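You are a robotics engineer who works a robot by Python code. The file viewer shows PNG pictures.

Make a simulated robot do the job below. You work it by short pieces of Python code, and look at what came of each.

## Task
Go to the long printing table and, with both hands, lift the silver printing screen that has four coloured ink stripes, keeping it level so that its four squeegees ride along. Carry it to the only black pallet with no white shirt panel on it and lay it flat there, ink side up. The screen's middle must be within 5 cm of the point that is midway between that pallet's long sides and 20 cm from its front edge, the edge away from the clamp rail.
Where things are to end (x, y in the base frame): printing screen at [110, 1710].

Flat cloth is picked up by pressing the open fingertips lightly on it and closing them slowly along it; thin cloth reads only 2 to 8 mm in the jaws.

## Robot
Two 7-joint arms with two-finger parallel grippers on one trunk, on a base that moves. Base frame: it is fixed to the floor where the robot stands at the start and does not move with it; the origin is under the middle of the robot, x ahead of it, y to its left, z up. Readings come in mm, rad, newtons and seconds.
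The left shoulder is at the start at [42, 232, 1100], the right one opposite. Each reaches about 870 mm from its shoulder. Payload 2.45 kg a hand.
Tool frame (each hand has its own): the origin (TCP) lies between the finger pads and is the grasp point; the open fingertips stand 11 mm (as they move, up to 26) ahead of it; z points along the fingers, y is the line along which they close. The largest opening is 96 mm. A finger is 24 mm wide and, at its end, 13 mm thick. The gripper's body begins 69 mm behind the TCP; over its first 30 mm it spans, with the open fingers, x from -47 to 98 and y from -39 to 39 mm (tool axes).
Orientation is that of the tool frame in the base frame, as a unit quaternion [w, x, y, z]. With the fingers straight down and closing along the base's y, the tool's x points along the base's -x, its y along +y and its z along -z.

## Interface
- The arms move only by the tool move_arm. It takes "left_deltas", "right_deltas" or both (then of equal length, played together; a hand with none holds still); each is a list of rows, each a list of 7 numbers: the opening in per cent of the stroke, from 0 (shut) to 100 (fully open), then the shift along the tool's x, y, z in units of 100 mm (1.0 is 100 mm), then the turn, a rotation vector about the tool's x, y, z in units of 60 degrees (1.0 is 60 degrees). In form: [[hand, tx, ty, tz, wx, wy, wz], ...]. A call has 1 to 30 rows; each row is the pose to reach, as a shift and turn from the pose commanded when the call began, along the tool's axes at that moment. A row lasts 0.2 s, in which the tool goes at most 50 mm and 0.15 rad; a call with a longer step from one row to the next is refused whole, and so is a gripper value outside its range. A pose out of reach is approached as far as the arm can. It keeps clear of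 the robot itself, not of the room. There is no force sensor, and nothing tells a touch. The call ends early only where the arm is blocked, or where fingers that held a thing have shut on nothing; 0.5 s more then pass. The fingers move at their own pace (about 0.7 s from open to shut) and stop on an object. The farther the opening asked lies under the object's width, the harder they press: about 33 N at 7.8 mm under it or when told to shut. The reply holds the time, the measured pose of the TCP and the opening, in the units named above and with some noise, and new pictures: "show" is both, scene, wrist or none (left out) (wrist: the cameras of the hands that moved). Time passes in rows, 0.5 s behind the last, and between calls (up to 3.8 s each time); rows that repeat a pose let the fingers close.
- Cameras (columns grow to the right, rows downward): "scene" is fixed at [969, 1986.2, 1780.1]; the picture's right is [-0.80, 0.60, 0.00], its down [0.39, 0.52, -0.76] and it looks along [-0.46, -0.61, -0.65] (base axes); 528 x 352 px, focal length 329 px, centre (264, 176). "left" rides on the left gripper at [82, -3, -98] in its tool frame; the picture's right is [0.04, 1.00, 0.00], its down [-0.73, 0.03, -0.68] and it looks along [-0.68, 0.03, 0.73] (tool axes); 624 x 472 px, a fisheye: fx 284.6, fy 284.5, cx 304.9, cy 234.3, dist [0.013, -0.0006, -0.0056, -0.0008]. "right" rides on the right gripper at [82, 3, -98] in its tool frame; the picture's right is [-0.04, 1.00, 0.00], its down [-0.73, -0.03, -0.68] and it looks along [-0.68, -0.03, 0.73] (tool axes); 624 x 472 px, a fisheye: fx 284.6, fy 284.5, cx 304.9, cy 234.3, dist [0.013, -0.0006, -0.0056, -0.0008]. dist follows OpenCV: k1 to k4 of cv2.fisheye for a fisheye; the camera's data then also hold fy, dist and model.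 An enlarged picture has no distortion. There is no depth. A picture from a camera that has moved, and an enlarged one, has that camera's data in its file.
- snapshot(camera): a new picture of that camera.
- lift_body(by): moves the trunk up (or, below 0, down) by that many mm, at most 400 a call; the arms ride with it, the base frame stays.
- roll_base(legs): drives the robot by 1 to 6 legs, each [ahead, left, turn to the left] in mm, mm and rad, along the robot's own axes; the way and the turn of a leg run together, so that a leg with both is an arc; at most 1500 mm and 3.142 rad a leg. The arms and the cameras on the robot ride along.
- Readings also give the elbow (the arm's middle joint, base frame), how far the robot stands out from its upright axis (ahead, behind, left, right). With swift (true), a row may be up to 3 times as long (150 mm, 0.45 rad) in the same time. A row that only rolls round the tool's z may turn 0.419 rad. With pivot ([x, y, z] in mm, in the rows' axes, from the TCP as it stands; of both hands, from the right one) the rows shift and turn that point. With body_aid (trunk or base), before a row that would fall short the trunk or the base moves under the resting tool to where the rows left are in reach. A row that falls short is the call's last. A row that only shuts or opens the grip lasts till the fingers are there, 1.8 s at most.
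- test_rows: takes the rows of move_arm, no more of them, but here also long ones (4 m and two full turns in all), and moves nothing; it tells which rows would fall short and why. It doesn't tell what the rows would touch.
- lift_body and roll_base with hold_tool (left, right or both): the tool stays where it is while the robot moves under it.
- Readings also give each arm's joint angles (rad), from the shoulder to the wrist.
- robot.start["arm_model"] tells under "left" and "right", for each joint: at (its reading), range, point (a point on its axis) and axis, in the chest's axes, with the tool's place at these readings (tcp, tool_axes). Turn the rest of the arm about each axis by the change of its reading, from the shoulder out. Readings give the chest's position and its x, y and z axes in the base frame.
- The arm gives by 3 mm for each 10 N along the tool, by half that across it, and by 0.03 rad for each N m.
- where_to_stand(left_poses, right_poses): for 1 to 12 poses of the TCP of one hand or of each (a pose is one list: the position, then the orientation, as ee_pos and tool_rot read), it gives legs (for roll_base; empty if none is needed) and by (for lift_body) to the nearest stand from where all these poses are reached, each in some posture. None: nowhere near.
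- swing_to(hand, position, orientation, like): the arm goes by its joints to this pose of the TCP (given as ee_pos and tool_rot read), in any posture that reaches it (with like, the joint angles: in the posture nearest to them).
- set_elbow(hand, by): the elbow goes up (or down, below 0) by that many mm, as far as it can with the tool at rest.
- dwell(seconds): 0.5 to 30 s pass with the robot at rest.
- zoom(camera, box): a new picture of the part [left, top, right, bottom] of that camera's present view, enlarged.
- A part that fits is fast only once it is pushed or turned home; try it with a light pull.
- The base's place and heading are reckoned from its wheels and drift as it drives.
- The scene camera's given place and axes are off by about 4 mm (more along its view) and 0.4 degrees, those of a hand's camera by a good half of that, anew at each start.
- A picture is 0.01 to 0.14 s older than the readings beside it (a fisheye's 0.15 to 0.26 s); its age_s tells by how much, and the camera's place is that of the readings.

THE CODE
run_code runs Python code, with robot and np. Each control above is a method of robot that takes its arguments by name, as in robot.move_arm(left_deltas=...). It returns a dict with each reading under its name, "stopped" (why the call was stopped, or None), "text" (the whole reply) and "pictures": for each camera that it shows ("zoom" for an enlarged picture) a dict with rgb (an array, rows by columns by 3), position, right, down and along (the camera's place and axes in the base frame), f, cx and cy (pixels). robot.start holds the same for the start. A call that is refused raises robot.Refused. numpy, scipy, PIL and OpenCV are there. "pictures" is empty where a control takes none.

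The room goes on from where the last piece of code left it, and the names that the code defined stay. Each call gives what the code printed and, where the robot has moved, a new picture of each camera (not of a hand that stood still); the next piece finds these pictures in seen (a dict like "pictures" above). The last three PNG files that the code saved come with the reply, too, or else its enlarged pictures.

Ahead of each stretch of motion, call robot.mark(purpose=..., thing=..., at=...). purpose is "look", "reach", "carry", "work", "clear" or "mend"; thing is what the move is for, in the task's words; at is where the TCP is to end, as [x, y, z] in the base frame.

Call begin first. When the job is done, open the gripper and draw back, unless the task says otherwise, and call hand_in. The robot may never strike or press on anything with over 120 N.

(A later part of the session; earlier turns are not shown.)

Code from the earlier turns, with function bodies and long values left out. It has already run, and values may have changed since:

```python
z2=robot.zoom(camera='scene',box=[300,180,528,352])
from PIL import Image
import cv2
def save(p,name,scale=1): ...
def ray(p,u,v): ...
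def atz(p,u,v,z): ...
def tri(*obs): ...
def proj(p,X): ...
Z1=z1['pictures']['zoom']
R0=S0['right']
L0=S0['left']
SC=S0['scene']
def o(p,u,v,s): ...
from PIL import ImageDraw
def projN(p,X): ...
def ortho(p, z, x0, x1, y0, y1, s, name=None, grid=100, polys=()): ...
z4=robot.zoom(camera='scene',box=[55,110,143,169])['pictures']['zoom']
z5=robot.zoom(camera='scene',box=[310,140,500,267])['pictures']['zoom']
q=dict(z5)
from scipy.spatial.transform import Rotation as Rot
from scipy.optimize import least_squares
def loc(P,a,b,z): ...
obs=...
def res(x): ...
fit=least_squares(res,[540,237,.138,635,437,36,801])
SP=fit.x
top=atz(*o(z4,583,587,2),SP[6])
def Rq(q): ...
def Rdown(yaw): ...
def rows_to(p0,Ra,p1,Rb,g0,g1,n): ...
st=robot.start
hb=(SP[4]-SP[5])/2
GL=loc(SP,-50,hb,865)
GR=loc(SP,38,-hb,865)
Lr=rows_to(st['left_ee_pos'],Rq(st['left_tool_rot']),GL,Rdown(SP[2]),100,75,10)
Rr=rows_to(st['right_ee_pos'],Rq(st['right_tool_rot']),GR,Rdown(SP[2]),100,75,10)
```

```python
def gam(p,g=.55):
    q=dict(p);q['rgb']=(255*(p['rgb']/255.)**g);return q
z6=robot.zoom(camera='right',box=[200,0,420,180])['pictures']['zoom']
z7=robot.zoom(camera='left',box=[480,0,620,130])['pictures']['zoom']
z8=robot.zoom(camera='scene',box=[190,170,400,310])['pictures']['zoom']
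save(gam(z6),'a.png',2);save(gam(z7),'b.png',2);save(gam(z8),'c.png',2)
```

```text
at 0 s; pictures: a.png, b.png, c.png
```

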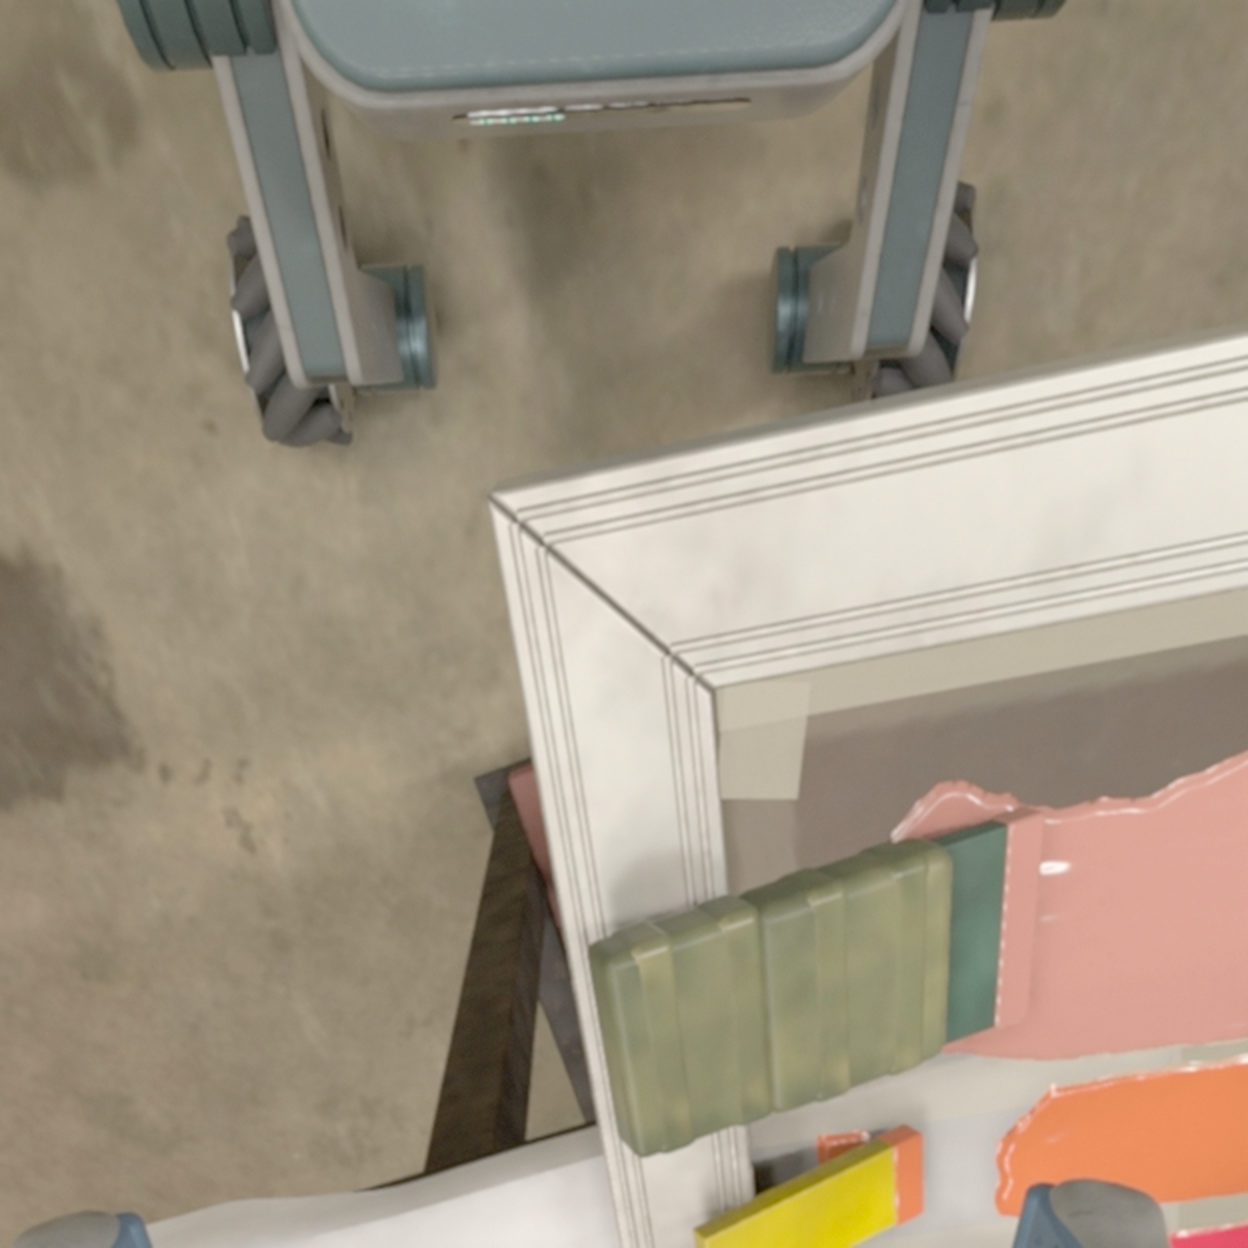

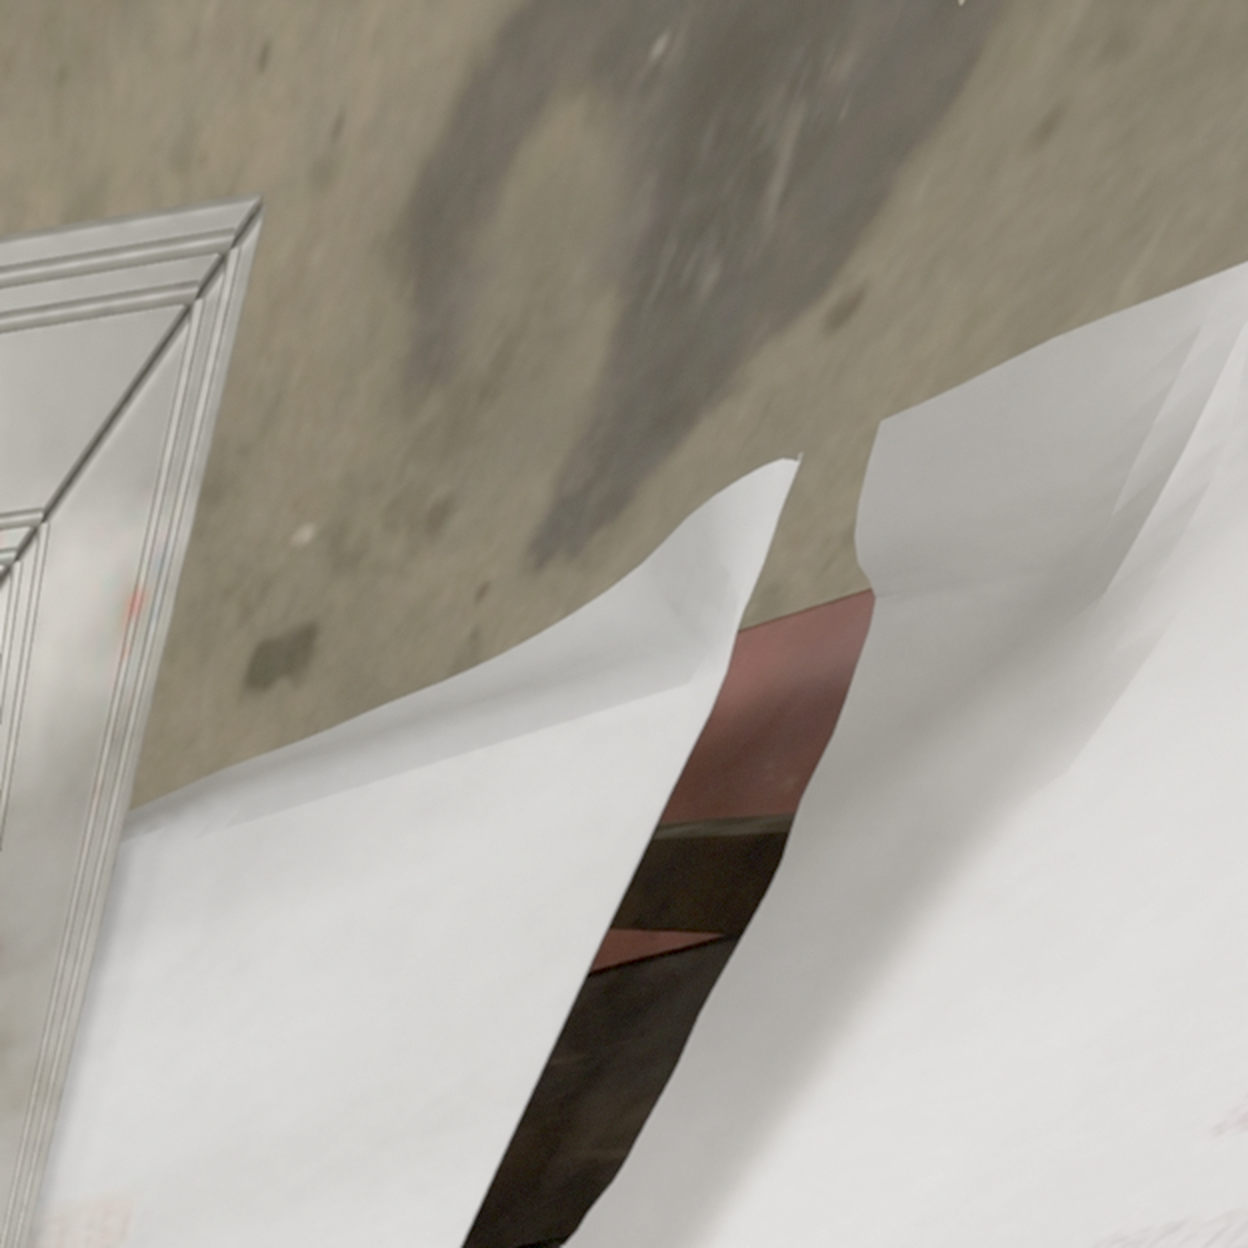

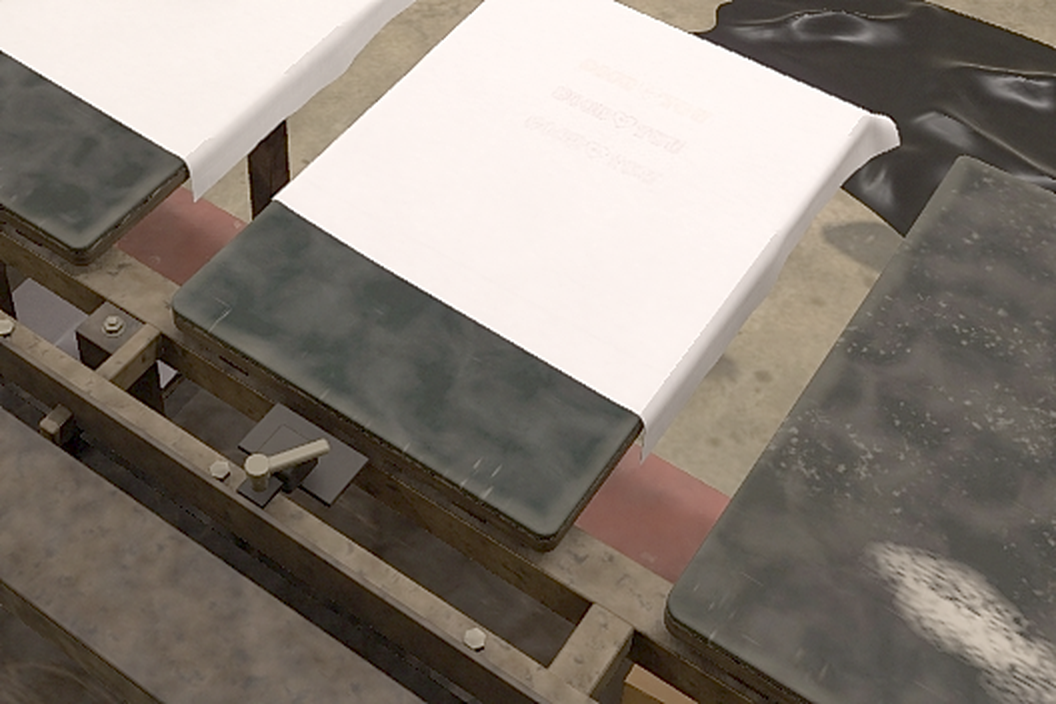

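```python
Z2=z2['pictures']['zoom']
for zt in (775,780):
    fr=atz(Z2,227,41,zt);fl=atz(Z2,411,121,zt);br=atz(Z2,104,229,zt);ls=atz(Z2,341,350,zt)
    print(zt,fr.round(),fl.round(),br.round(),ls.round(),np.degrees(np.arctan2(*(br-fr)[[1,0]])),np.degrees(np.arctan2(*(ls-fl)[[1,0]])),np.degrees(np.arctan2(*(fl-fr)[[1,0]]))-90,np.linalg.norm(fl-fr),np.linalg.norm(br-fr))
    TH=np.radians(15.8);nT=np.array([np.cos(TH),np.sin(TH),0]);print(' target',(fr+fl)/2+200*nT,'front d',fr@nT)
for z in (0,50,100,150,200,250):
    print(z,'red front d: R',round(atz(*o(z6,512,770,2),z)@nT),'L',round(atz(*o(z7,800,612,2),z)@nT),'scene',round(atz(*o(z8,690,476,2),z)@nT),'leg',round(atz(*o(z6,474,778,2),z)@nT))
print('wheel front',atz(*o(z6,295,445,2),75),atz(*o(z6,232,320,2),75))
print('pallet2 front edge d',[round(atz(*o(z7,690,686,2),z)@nT) for z in (775,780)])
obs+= [(o(z6,489,499,2),-1,-1,0),(o(z6,716,690,2),-1,-1,1),(o(z7,261,199,2),-1,1,0),(o(z4,583,587,2),1,1,0),(o(z4,625,513,2),1,1,1),(o(z4,181,187,2),1,-1,0),(o(z4,289,186,2),1,-1,1)]
fit=least_squares(res,SP);SP=fit.x;print(SP.round(3),np.degrees(SP[2]),np.abs(fit.fun).max())
```

```text
775 [ -49. 1478.  775.] [-151. 1822.  775.] [ 467. 1634.  775.] [ 330. 1971.  775.] 16.83610213118546 17.194132899605446 16.47183700528315 358.68796679760504 539.0753875374106
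 target [  92.19031471 1704.22724216  775.        ] front d 354.83749186427065
780 [ -44. 1480.  780.] [-146. 1823.  780.] [ 469. 1636.  780.] [ 333. 1971.  780.] 16.836102131185445 17.19413289960543 16.471837005283106 356.90362709609485 536.393687271082
 target [  97.50945352 1705.90085079  780.        ] front d 360.400892374357
0 red front d: R 450 L 407 scene 257 leg 446
50 red front d: R 439 L 405 scene 291 leg 435
100 red front d: R 428 L 402 scene 326 leg 424
150 red front d: R 417 L 400 scene 360 leg 414
200 red front d: R 406 L 397 scene 394 leg 403
250 red front d: R 396 L 395 scene 428 leg 392
wheel front [ 275.28711478 -203.02573909   75.        ] [ 214.55499269 -229.40198748   75.        ]
pallet2 front edge d [376, 376]
[5.39938e+02 2.35463e+02 1.33000e-01 6.38751e+02 4.37627e+02 3.61880e+01
 8.01289e+02] 7.610826255442618 4.492963764585085
at 0 s; pictures: none, as the robot has not moved
```

```python
def leg_to(cur,tgt):
    th=tgt[2]-cur[2];d=np.array(tgt[:2])-np.array(cur[:2]);a=-(cur[2]+th/2)
    k=1/np.sinc(th/2/np.pi)
    return [float(k*(np.cos(a)*d[0]-np.sin(a)*d[1])),float(k*(np.sin(a)*d[0]+np.cos(a)*d[1])),float(th)]
hb=(SP[4]-SP[5])/2
GL=loc(SP,-50,hb,865);GR=loc(SP,38,-hb,865)
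B=loc(SP,-558,0,0)
robot.mark(purpose='reach',thing='printing screen',at=[float(GR[0]),float(GR[1]),807.])
leg=leg_to(st['robot x, y, heading'],[B[0],B[1],SP[2]]);print(leg)
st=robot.roll_base(legs=[leg]);print(st['text'])
if not st['stopped']:
    Lr=rows_to(st['left_ee_pos'],Rq(st['left_tool_rot']),GL,Rdown(SP[2]),100,72,11)
    Rr=rows_to(st['right_ee_pos'],Rq(st['right_tool_rot']),GR,Rdown(SP[2]),100,72,11)
    st=robot.move_arm(left_deltas=Lr,right_deltas=Rr);print(st['text'])
```

```text
[-0.5782014364425293, 161.17529527066338, 0.13183397695470467]
t: 2.0
left_ee_pos: [300.6, 535.3, 939.7]
left_tool_rot: [-0.002, -0.068, 0.998, -0.002]
left_finger_gap: 96.4
left_joint angles: [0.904, 1.164, -0.499, 2.276, 1.571, -2.009, 0.958]
left_elbow: [76.5, 722.4, 1017.7]
right_ee_pos: [298.8, 195.8, 959.9]
right_tool_rot: [-0.001, -0.067, 0.998, -0.003]
right_finger_gap: 96.1
right_joint angles: [1.573, 0.3, -1.251, 2.197, -1.48, 1.864, -1.246]
right_elbow: [404.7, -90.9, 1073.1]
trunk travel left (down, up): [-269.0, 298.0]
robot x, y, heading: [-11.3, 163.9, 0.133]
stands out: [443.0, 300.0, 625.0, 375.0]
chest position: [12.9, 170.0, 1102.1]
chest axes: [[0.9852, 0.1331, -0.1082], [-0.1343, 0.9909, -0.0035], [0.1067, 0.018, 0.9941]]
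t: 5.6
left_ee_pos: [461.3, 423.9, 867.3]
left_tool_rot: [-0.001, -0.067, 0.998, 0.002]
left_finger_gap: 68.1
left_joint angles: [1.349, 0.731, -1.196, 1.787, 1.36, -1.768, 0.99]
left_elbow: [231.7, 639.0, 1024.1]
right_ee_pos: [605.0, 41.6, 867.1]
right_tool_rot: [0.002, -0.069, 0.998, 0.004]
right_finger_gap: 68.0
right_joint angles: [1.564, 0.6, -1.459, 1.375, -1.672, 1.59, -2.377]
right_elbow: [380.7, -190.3, 1070.2]
left joints allow a turn about the tool's z of: [4.014, -2.094]
right joints allow a turn about the tool's z of: [5.411, -0.524]
trunk travel left (down, up): [-269.0, 298.0]
robot x, y, heading: [-11.2, 163.8, 0.133]
stands out: [648.0, 300.0, 518.0, 474.0]
chest position: [14.6, 165.0, 1100.6]
chest axes: [[0.985, 0.1333, -0.1093], [-0.1342, 0.991, -0.0002], [0.1083, 0.0148, 0.994]]
at 6 s; pictures: scene, right, left
```

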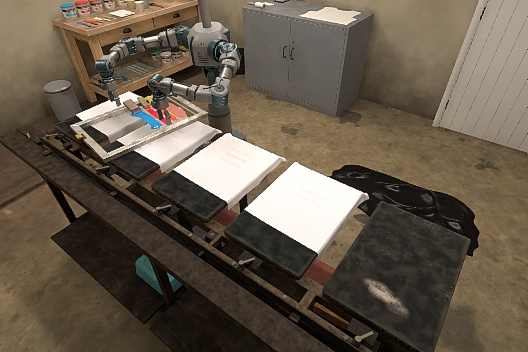

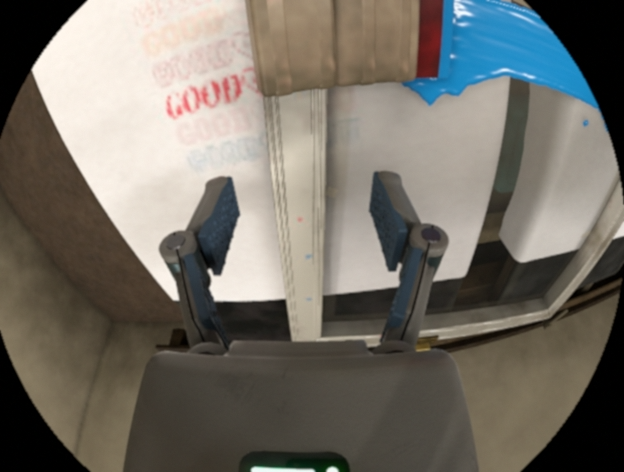

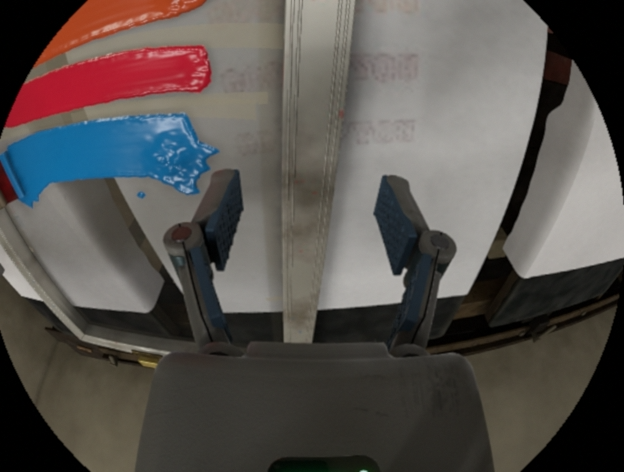

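```python
R1=seen['right'];L1=seen['left']
def rect(P,i): return [loc(P,a*(P[3]/2-i*P[5]),b*(P[4]/2-i*P[5]),P[6]) for a,b in [(1,1),(1,-1),(-1,-1),(-1,1)]]
def fing(pos,gap,yaw):
    P=[pos[0],pos[1],yaw];return [[loc(P,a,s*b,0) for a,b in [(12,gap/2),(12,gap/2+13),(-12,gap/2+13),(-12,gap/2)]] for s in(1,-1)]
a=ortho(R1,801,500,750,-60,140,3,grid=50,polys=[rect(SP,0),rect(SP,1)]+fing(st['right_ee_pos'],68,SP[2]))
b=ortho(L1,801,360,610,325,525,3,grid=50,polys=[rect(SP,0),rect(SP,1)]+fing(st['left_ee_pos'],68,SP[2]))
Image.fromarray(np.hstack([np.array(b),np.array(a)])).save('a.png')
print('blue dot',tri((R1,585,123),(L1,141.5,195)),tri((R1,585,123),(L1,141.5,195),o(R0,987,499,2),o(L0,548,482,2)))
print('red dot on left bar',tri((L1,342,116),o(L0,806,267,2)))
print('red dot on right bar',tri((R1,299.5,219.5),o(z4,654,28,2)),'blue',tri((R1,309,257),o(z4,583,61,2)))
zl=robot.zoom(camera='left',box=[160,90,460,330])['pictures']['zoom'];save(zl,'b.png',2)
zs=robot.zoom(camera='scene',box=[95,70,195,137])['pictures']['zoom'];save(zs,'c.png',2)
```

```text
blue dot (array([528.7, 291.2, 781.5]), [0.7, 0.7]) (array([529.3, 291.9, 780.7]), [0.6, 1.4, 2.1, 2.3])
red dot on left bar (array([472.1, 490.4, 593.6]), [24.9, 24.9])
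red dot on right bar (array([659.8,  43.9, 798.7]), [0.4, 0.4]) blue (array([698.7,  55.7, 799.5]), [1.2, 1.2])
at 6 s; pictures: a.png, b.png, c.png
```

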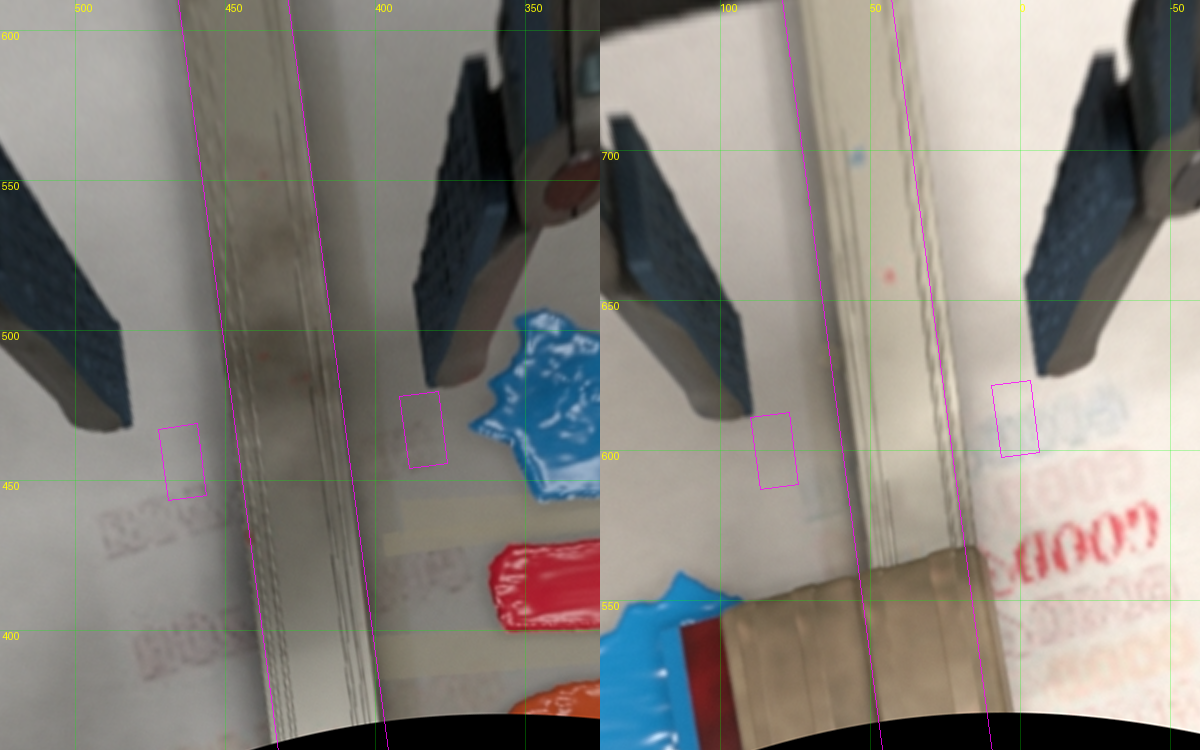

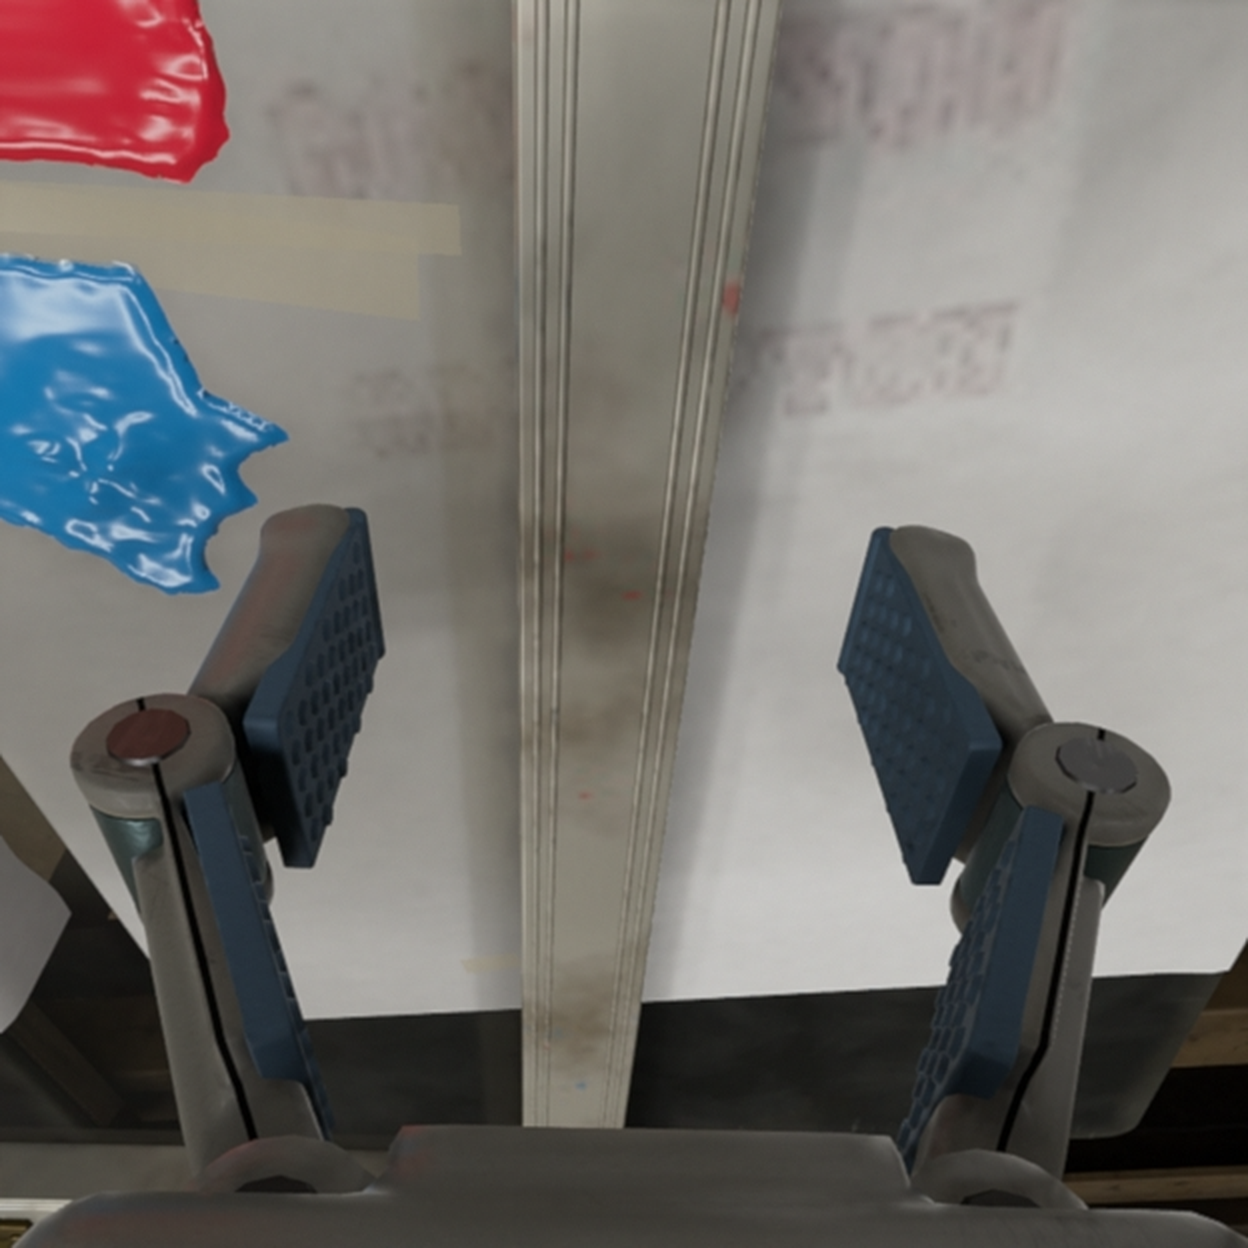

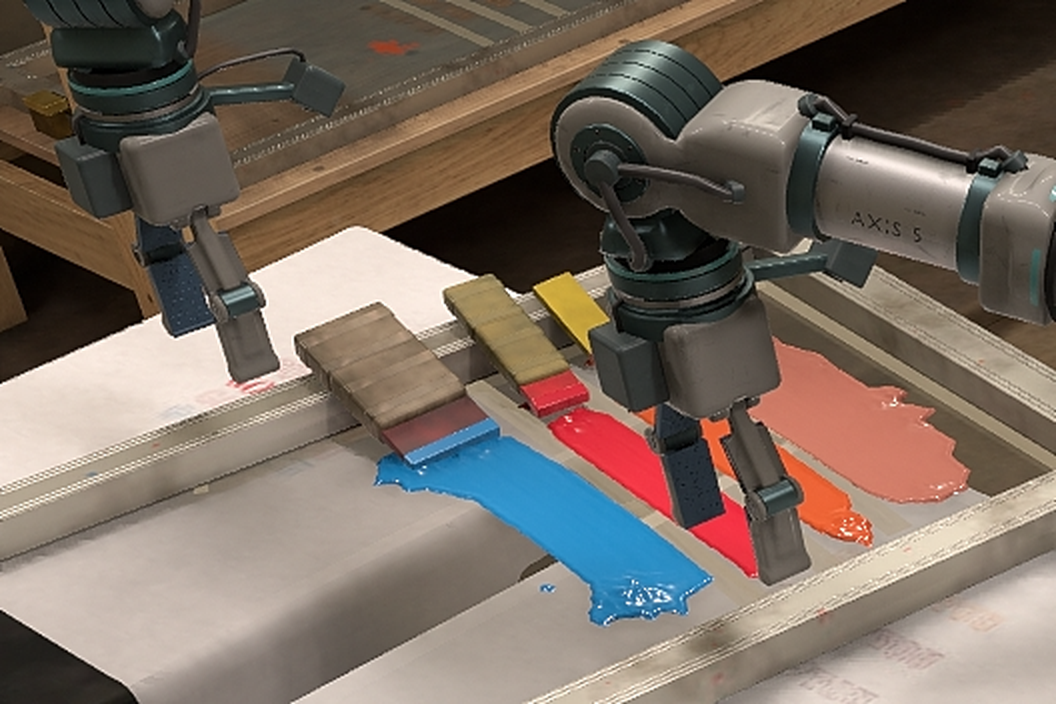

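```python
GL=np.array([462,426.8,807.]);GR=np.array([605,39.2,807.])
robot.mark(purpose='reach',thing='printing screen',at=GR.tolist())
Lr=rows_to(st['left_ee_pos'],Rq(st['left_tool_rot']),GL,Rq(st['left_tool_rot']),72,60,5)
Rr=rows_to(st['right_ee_pos'],Rq(st['right_tool_rot']),GR,Rq(st['right_tool_rot']),72,60,5)
for g in (45,0):
    Lr.append([g]+Lr[-1][1:]);Rr.append([g]+Rr[-1][1:])
st=robot.move_arm(left_deltas=Lr,right_deltas=Rr);print(st['text'])
zs=robot.zoom(camera='scene',box=[95,70,195,137])['pictures']['zoom'];save(zs,'c.png',2)
```

```text
t: 8.3
left_ee_pos: [463.1, 428.0, 807.9]
left_tool_rot: [0.001, -0.065, 0.998, -0.001]
left_finger_gap: 35.8
left_joint angles: [1.251, 0.733, -1.232, 1.752, 1.267, -1.662, 0.948]
left_elbow: [221.7, 638.8, 998.6]
right_ee_pos: [605.1, 38.8, 809.0]
right_tool_rot: [0.0, -0.064, 0.998, 0.004]
right_finger_gap: 36.0
right_joint angles: [1.478, 0.59, -1.489, 1.342, -1.723, 1.497, -2.386]
right_elbow: [379.0, -186.9, 1043.7]
left joints allow a turn about the tool's z of: [3.84, -2.269]
right joints allow a turn about the tool's z of: [5.411, -0.524]
trunk travel left (down, up): [-269.0, 298.0]
robot x, y, heading: [-11.3, 163.7, 0.133]
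stands out: [648.0, 300.0, 517.0, 470.0]
chest position: [14.8, 165.1, 1100.6]
chest axes: [[0.9851, 0.1334, -0.1087], [-0.1341, 0.991, 0.0004], [0.1078, 0.0142, 0.9941]]
at 8 s; pictures: scene, right, left, c.png
```

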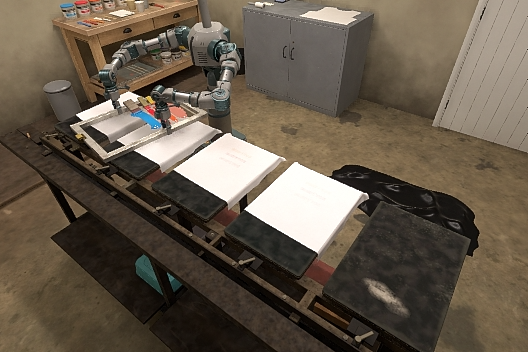

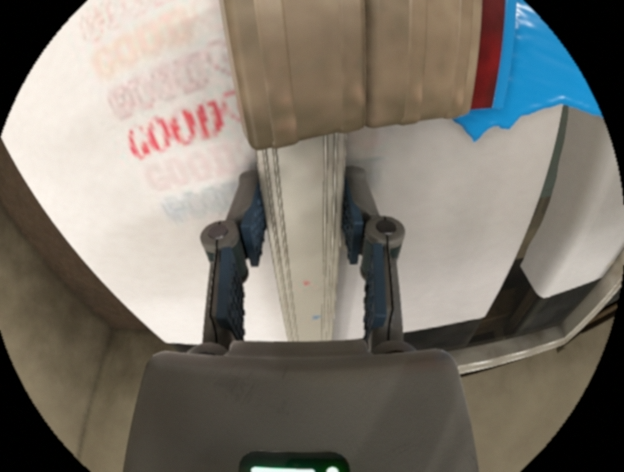

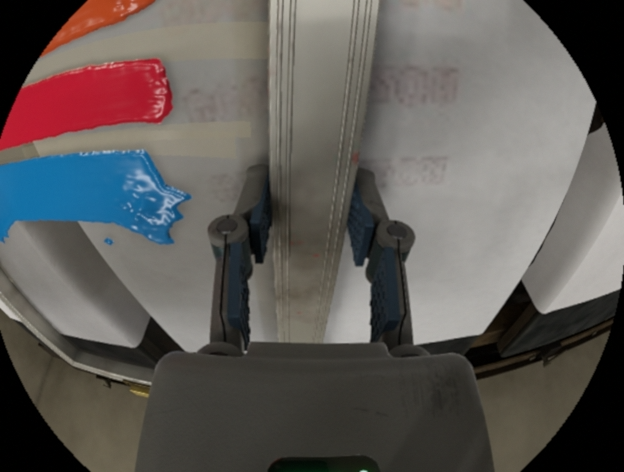

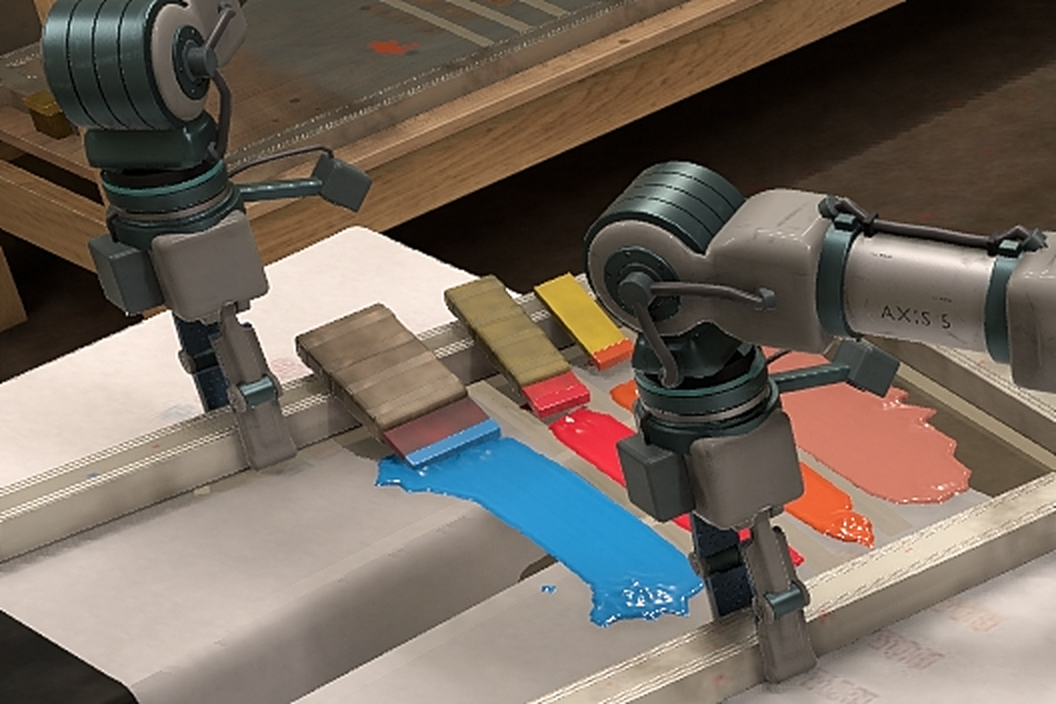

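```python
grip=dict(st);R2=seen['right'];L2=seen['left']
TH=np.radians(16.7);TG=np.array([104,1708,TH])
robot.mark(purpose='carry',thing='printing screen',at=loc(TG,38,-202,809).tolist())
def both(dl,dr,g0,g1,n):
    a=np.array(st['left_ee_pos']);b=np.array(st['right_ee_pos']);Ra=Rq(st['left_tool_rot']);Rb=Rq(st['right_tool_rot'])
    return dict(left_deltas=rows_to(a,Ra,a+dl,Ra,g0,g1,n),right_deltas=rows_to(b,Rb,b+dr,Rb,g0,g1,n))
st=robot.move_arm(**both([0,0,85],[0,0,85],0,0,9));print(st['text'])
zs=robot.zoom(camera='scene',box=[50,60,230,180])['pictures']['zoom'];save(zs,'c.png',2.5)
```

```text
t: 10.3
left_ee_pos: [464.8, 428.4, 889.2]
left_tool_rot: [0.001, -0.066, 0.998, -0.001]
left_finger_gap: 0.0
left_joint angles: [1.381, 0.735, -1.176, 1.784, 1.389, -1.798, 0.983]
left_elbow: [229.6, 640.5, 1031.5]
right_ee_pos: [606.6, 38.3, 891.1]
right_tool_rot: [0.001, -0.068, 0.998, 0.001]
right_finger_gap: 0.1
right_joint angles: [1.597, 0.604, -1.442, 1.375, -1.653, 1.635, -2.379]
right_elbow: [381.1, -191.1, 1080.0]
left joints allow a turn about the tool's z of: [3.84, -2.094]
right joints allow a turn about the tool's z of: [5.411, -0.524]
trunk travel left (down, up): [-269.0, 297.0]
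robot x, y, heading: [-11.3, 163.7, 0.133]
stands out: [648.0, 300.0, 519.0, 475.0]
chest position: [14.1, 165.1, 1101.5]
chest axes: [[0.9851, 0.1333, -0.109], [-0.1341, 0.991, -0.0002], [0.108, 0.0148, 0.994]]
stopped in row 9 (left hand): the held thing left the tool; the commanded pose is now the measured one
at 10 s; pictures: scene, right, left, c.png
```

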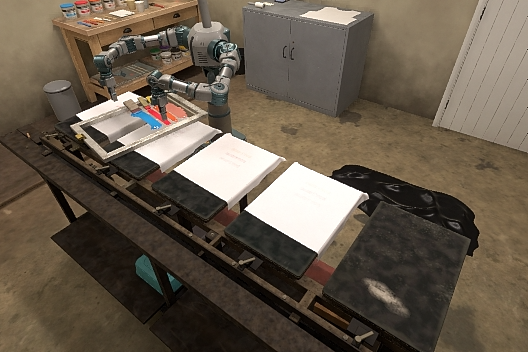

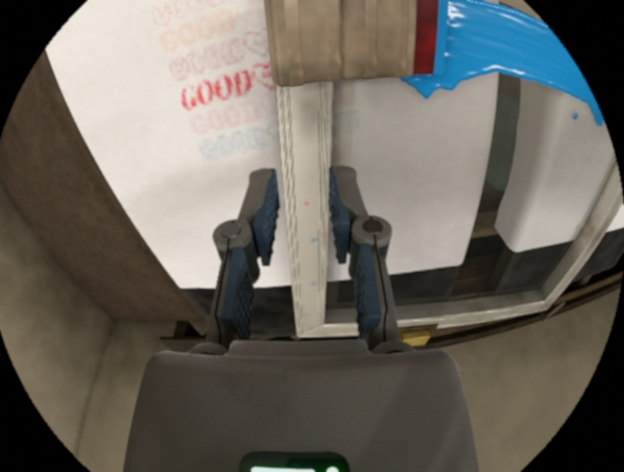

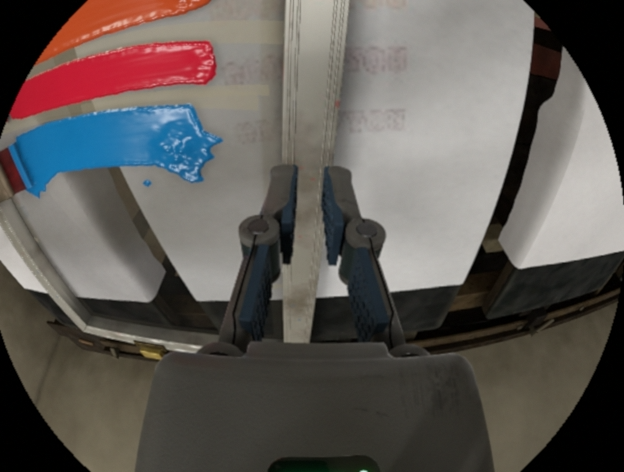

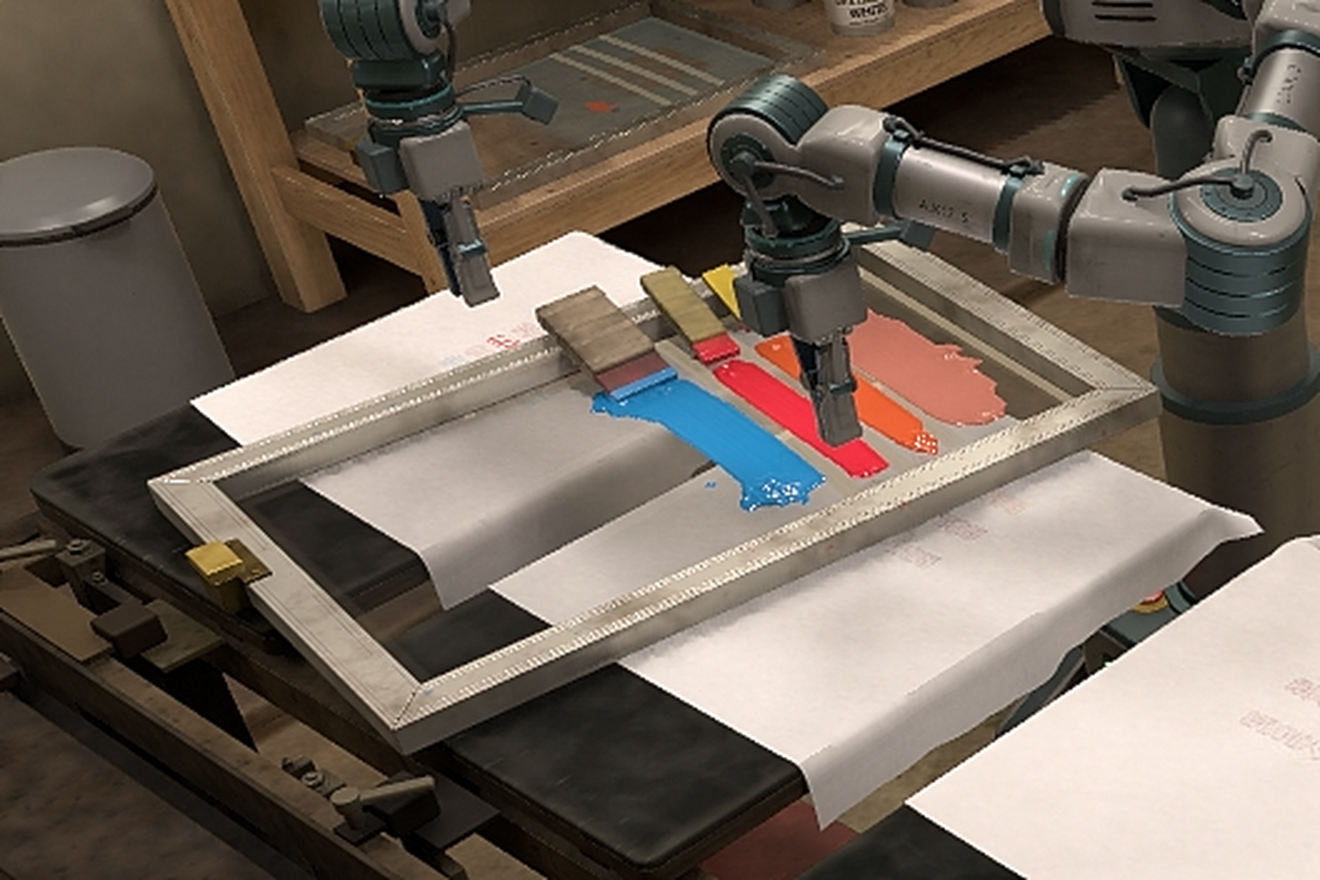

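```python
R3=seen['right'];L3=seen['left'];print(R3['age_s'],L3['age_s'])
a=robot.snapshot(camera='right');R4=a['pictures']['right'];L4=robot.snapshot(camera='left')['pictures']['left'];print(a['text'])
def crop(p,b=(170,100,450,360),s=2.2): return np.array(Image.fromarray(p['rgb'].astype(np.uint8)).crop(b).resize((int((b[2]-b[0])*s),int((b[3]-b[1])*s)),Image.LANCZOS))
Image.fromarray(np.vstack([np.hstack([crop(L2),crop(L3),crop(L4)]),np.hstack([crop(R2),crop(R3),crop(R4)])])).save('a.png')
Image.fromarray(np.hstack([crop(L2,(200,140,420,300),4),crop(R2,(195,140,415,300),4)])).save('b.png')
zs=robot.zoom(camera='scene',box=[95,70,195,137])['pictures']['zoom'];save(zs,'c.png',2)
```

```text
0.233 0.242
taken
at 10 s; pictures: a.png, b.png, c.png
```

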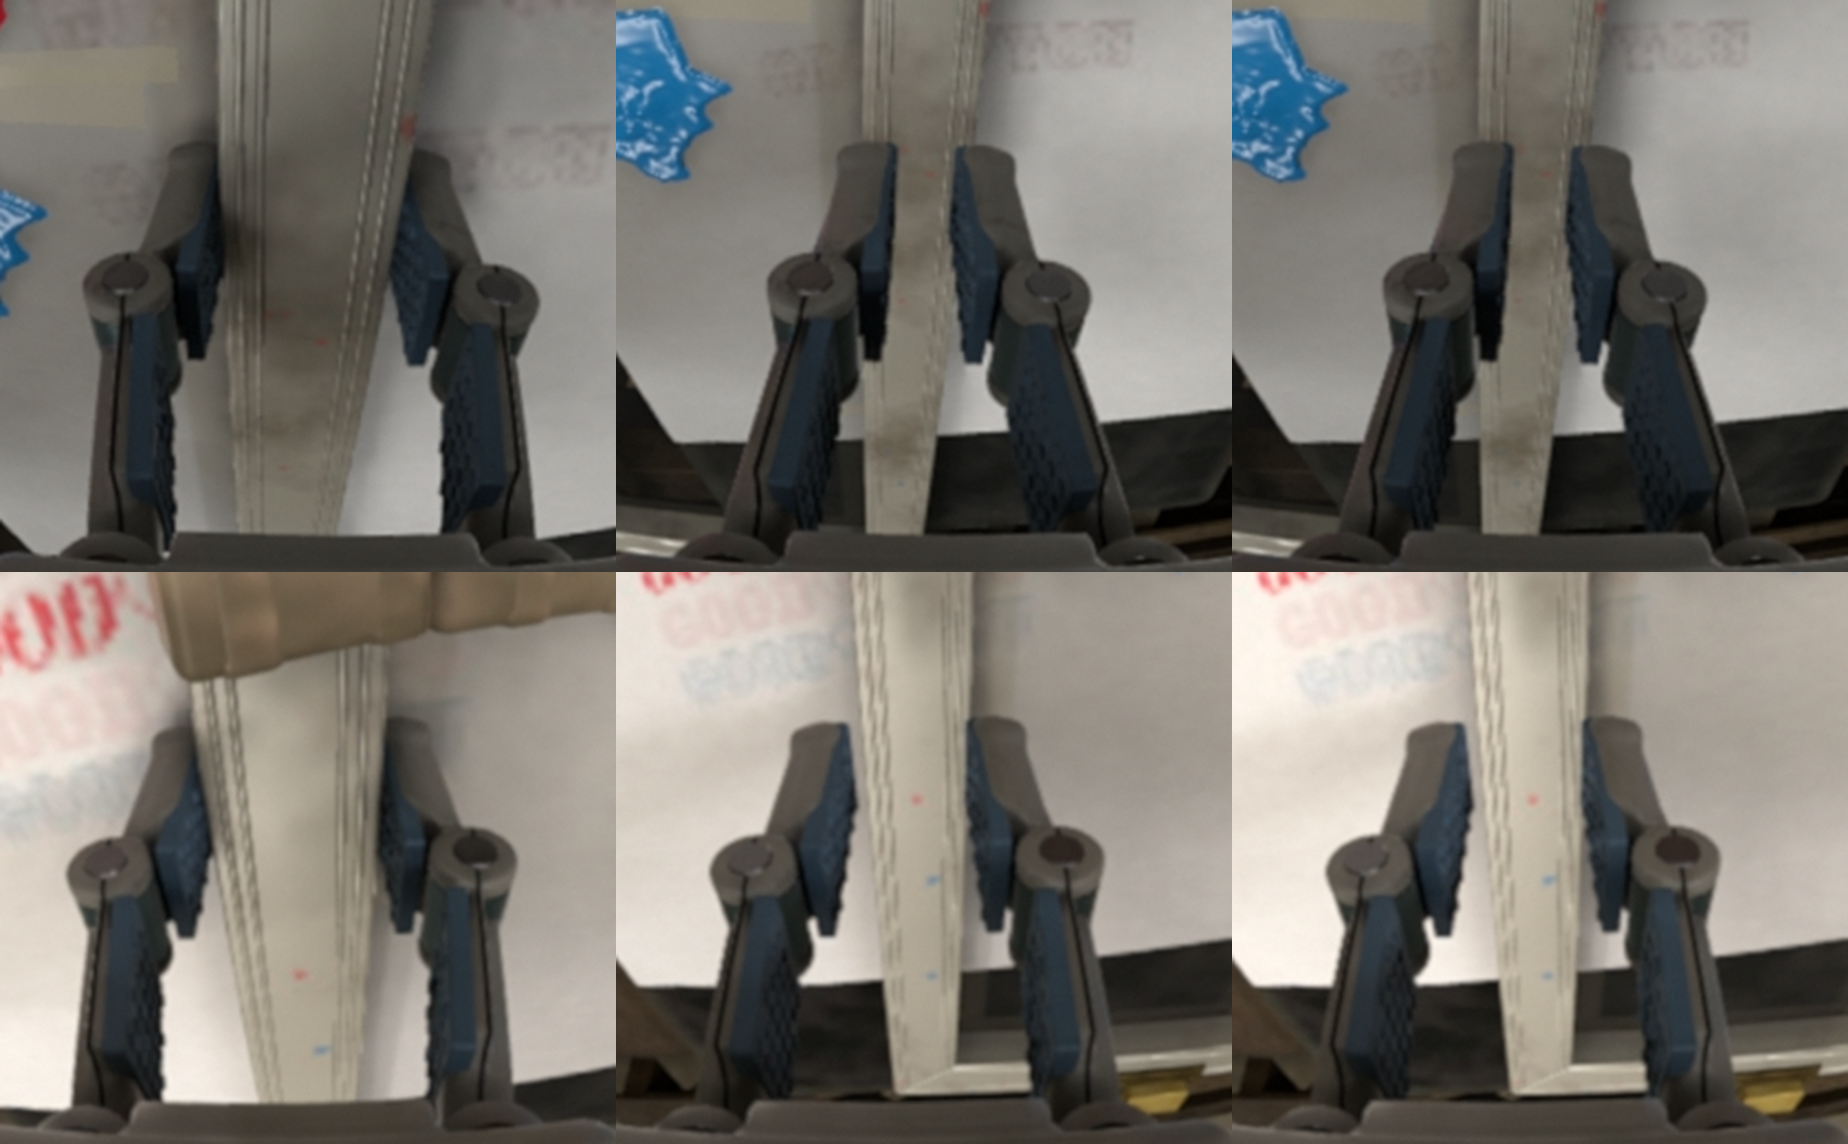

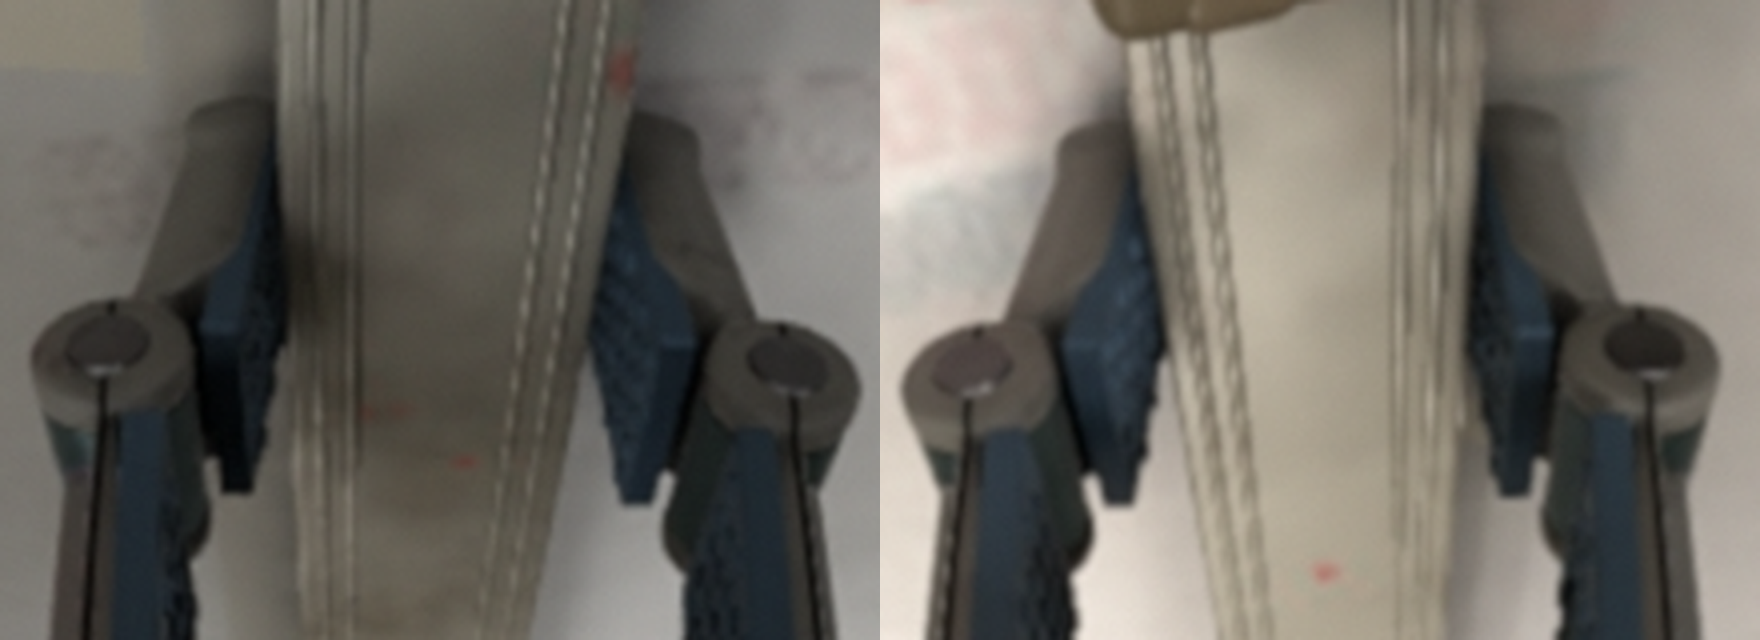

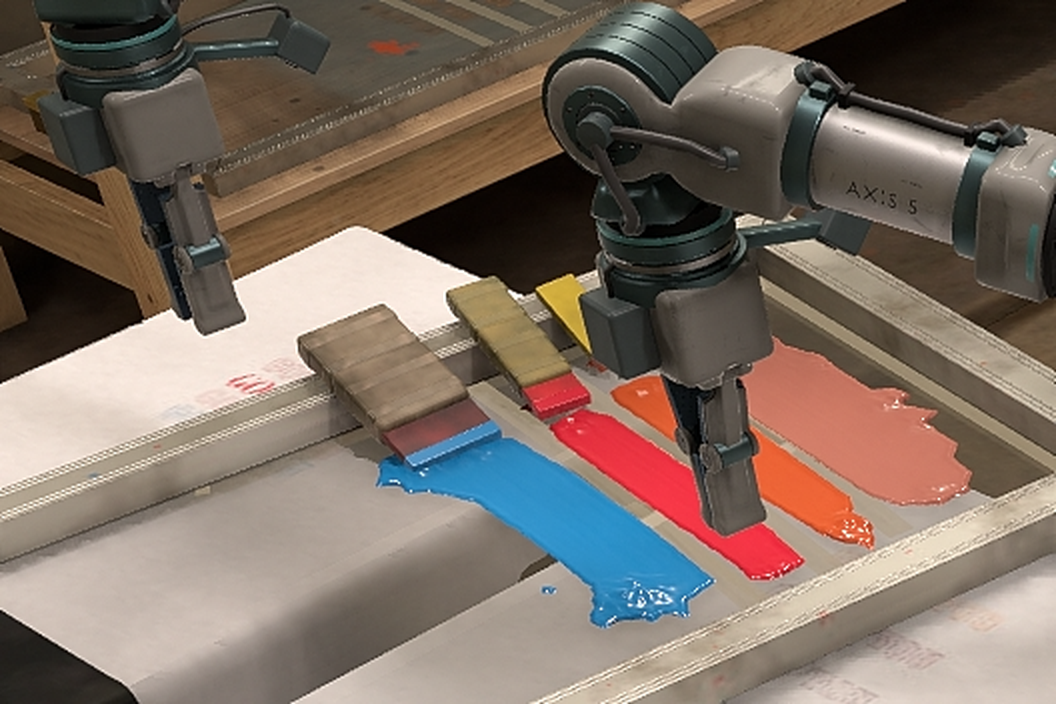

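```python
def sample(p,X):
    u,v=projN(p,X);g=cv2.cvtColor(p['rgb'].astype(np.uint8),cv2.COLOR_RGB2GRAY).astype(np.float32);g=cv2.GaussianBlur(g,(0,0),1)
    from scipy.ndimage import map_coordinates
    return map_coordinates(g,[v,u],order=1)
def patch(x0,x1,y0,y1,z):
    xs,ys=np.meshgrid(np.arange(x0,x1,1.),np.arange(y0,y1,1.));return np.stack([xs.ravel(),ys.ravel(),np.full(xs.size,z)],-1)
from scipy.optimize import minimize
def match(pa,pb,X):
    a=sample(pa,X);best=None
    for dz in (-10,-5,0,5,10,15,20):
        r=minimize(lambda d:-np.corrcoef(a,sample(pb,X+d))[0,1],[0,0,dz],method='Nelder-Mead',options=dict(initial_simplex=np.array([0,0,dz])+np.vstack([np.zeros(3),2*np.eye(3)])))
        if best is None or r.fun<best.fun:best=r
    return best.x.round(1),round(-best.fun,3)
for nm,pb in (('grip',R2),('after',R3)):
    print(nm,'R cloth',match(R1,pb,patch(540,600,-55,0,778)),'ink',match(R1,pb,patch(520,590,125,200,780)),'bar',match(R1,pb,patch(640,700,33,60,801)),'squeegee',match(R1,pb,patch(520,570,20,90,815)))
for nm,pb in (('grip',L2),('after',L3)):
    print(nm,'L cloth',match(L1,pb,patch(370,450,455,510,778)),'ink',match(L1,pb,patch(390,520,270,370,780)),'bar',match(L1,pb,patch(380,440,405,437,801)))
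# finger geometry in tool frame (left camera): rays cut with the plane x=+12
def toolray(u,v):
    p=dict(L1);p.update(position=np.array([82,-3,-98.]),right=np.array([.0395,.9992,.0013]),down=np.array([-.7353,.0299,-.6771]),along=np.array([-.6766,.0258,.7359]));return ray(p,u,v)
def atx(u,v,x=12):
    oo,d=toolray(u,v);return (oo+d*(x-oo[0])/d[0]).round(1)
print('tip open96',atx(205,181),atx(416,189));print('tip 68',atx(239,170),atx(384,175));print('tip ~14',atx(297,166),atx(325,167))
print('pad root in grip',atx(260,222),atx(366,225),' far corner',atx(262.5,263,-12),atx(356,266,-12))
print('bar edges in grip L',[atz(L2,u,v,801).round(1) for u,v in[(269,150),(358.5,150)]],'R',[atz(R2,u,v,801).round(1) for u,v in[(257.5,165),(345,165)]])
```

```text
grip R cloth (array([ 0. , -0.4, -0.1]), np.float64(0.972)) ink (array([  2.1,  12.6, -12. ]), np.float64(0.964)) bar (array([-4. ,  0.7,  3.5]), np.float64(0.925)) squeegee (array([ 1. ,  1.2, -1.4]), np.float64(0.781))
after R cloth (array([ 0.8, -0.9,  5. ]), np.float64(0.996)) ink (array([ 1.9,  5. , -3.1]), np.float64(0.998)) bar (array([3.4, 0.9, 0.7]), np.float64(0.856)) squeegee (array([0.5, 1.2, 6.3]), np.float64(0.934))
grip L cloth (array([-0.4, -0.9, -0.4]), np.float64(0.881)) ink (array([-0.4,  0.8,  3.1]), np.float64(0.676)) bar (array([-4.9, -0.4,  2.7]), np.float64(0.93))
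after L cloth (array([1.7, 0.2, 1.6]), np.float64(0.932)) ink (array([1.2, 1.5, 3.8]), np.float64(0.927)) bar (array([1.9, 1.7, 2.6]), np.float64(0.958))
tip open96 [ 12.  -47.8  13.4] [12.  53.8 13.1]
tip 68 [ 12.  -33.   23.7] [12.  39.7 24.2]
tip ~14 [12.  -4.4 28.8] [12.   9.8 28.8]
pad root in grip [ 12.  -17.5 -15.7] [ 12.   23.4 -15.5]  far corner [-12.  -18.1 -15.3] [-12.   23.4 -15.6]
bar edges in grip L [array([435. , 406.9, 801. ]), array([428.4, 443.5, 801. ])] R [array([581.6,  17.1, 801. ]), array([578.7,  53.6, 801. ])]
at 10 s; pictures: none, as the robot has not moved
```

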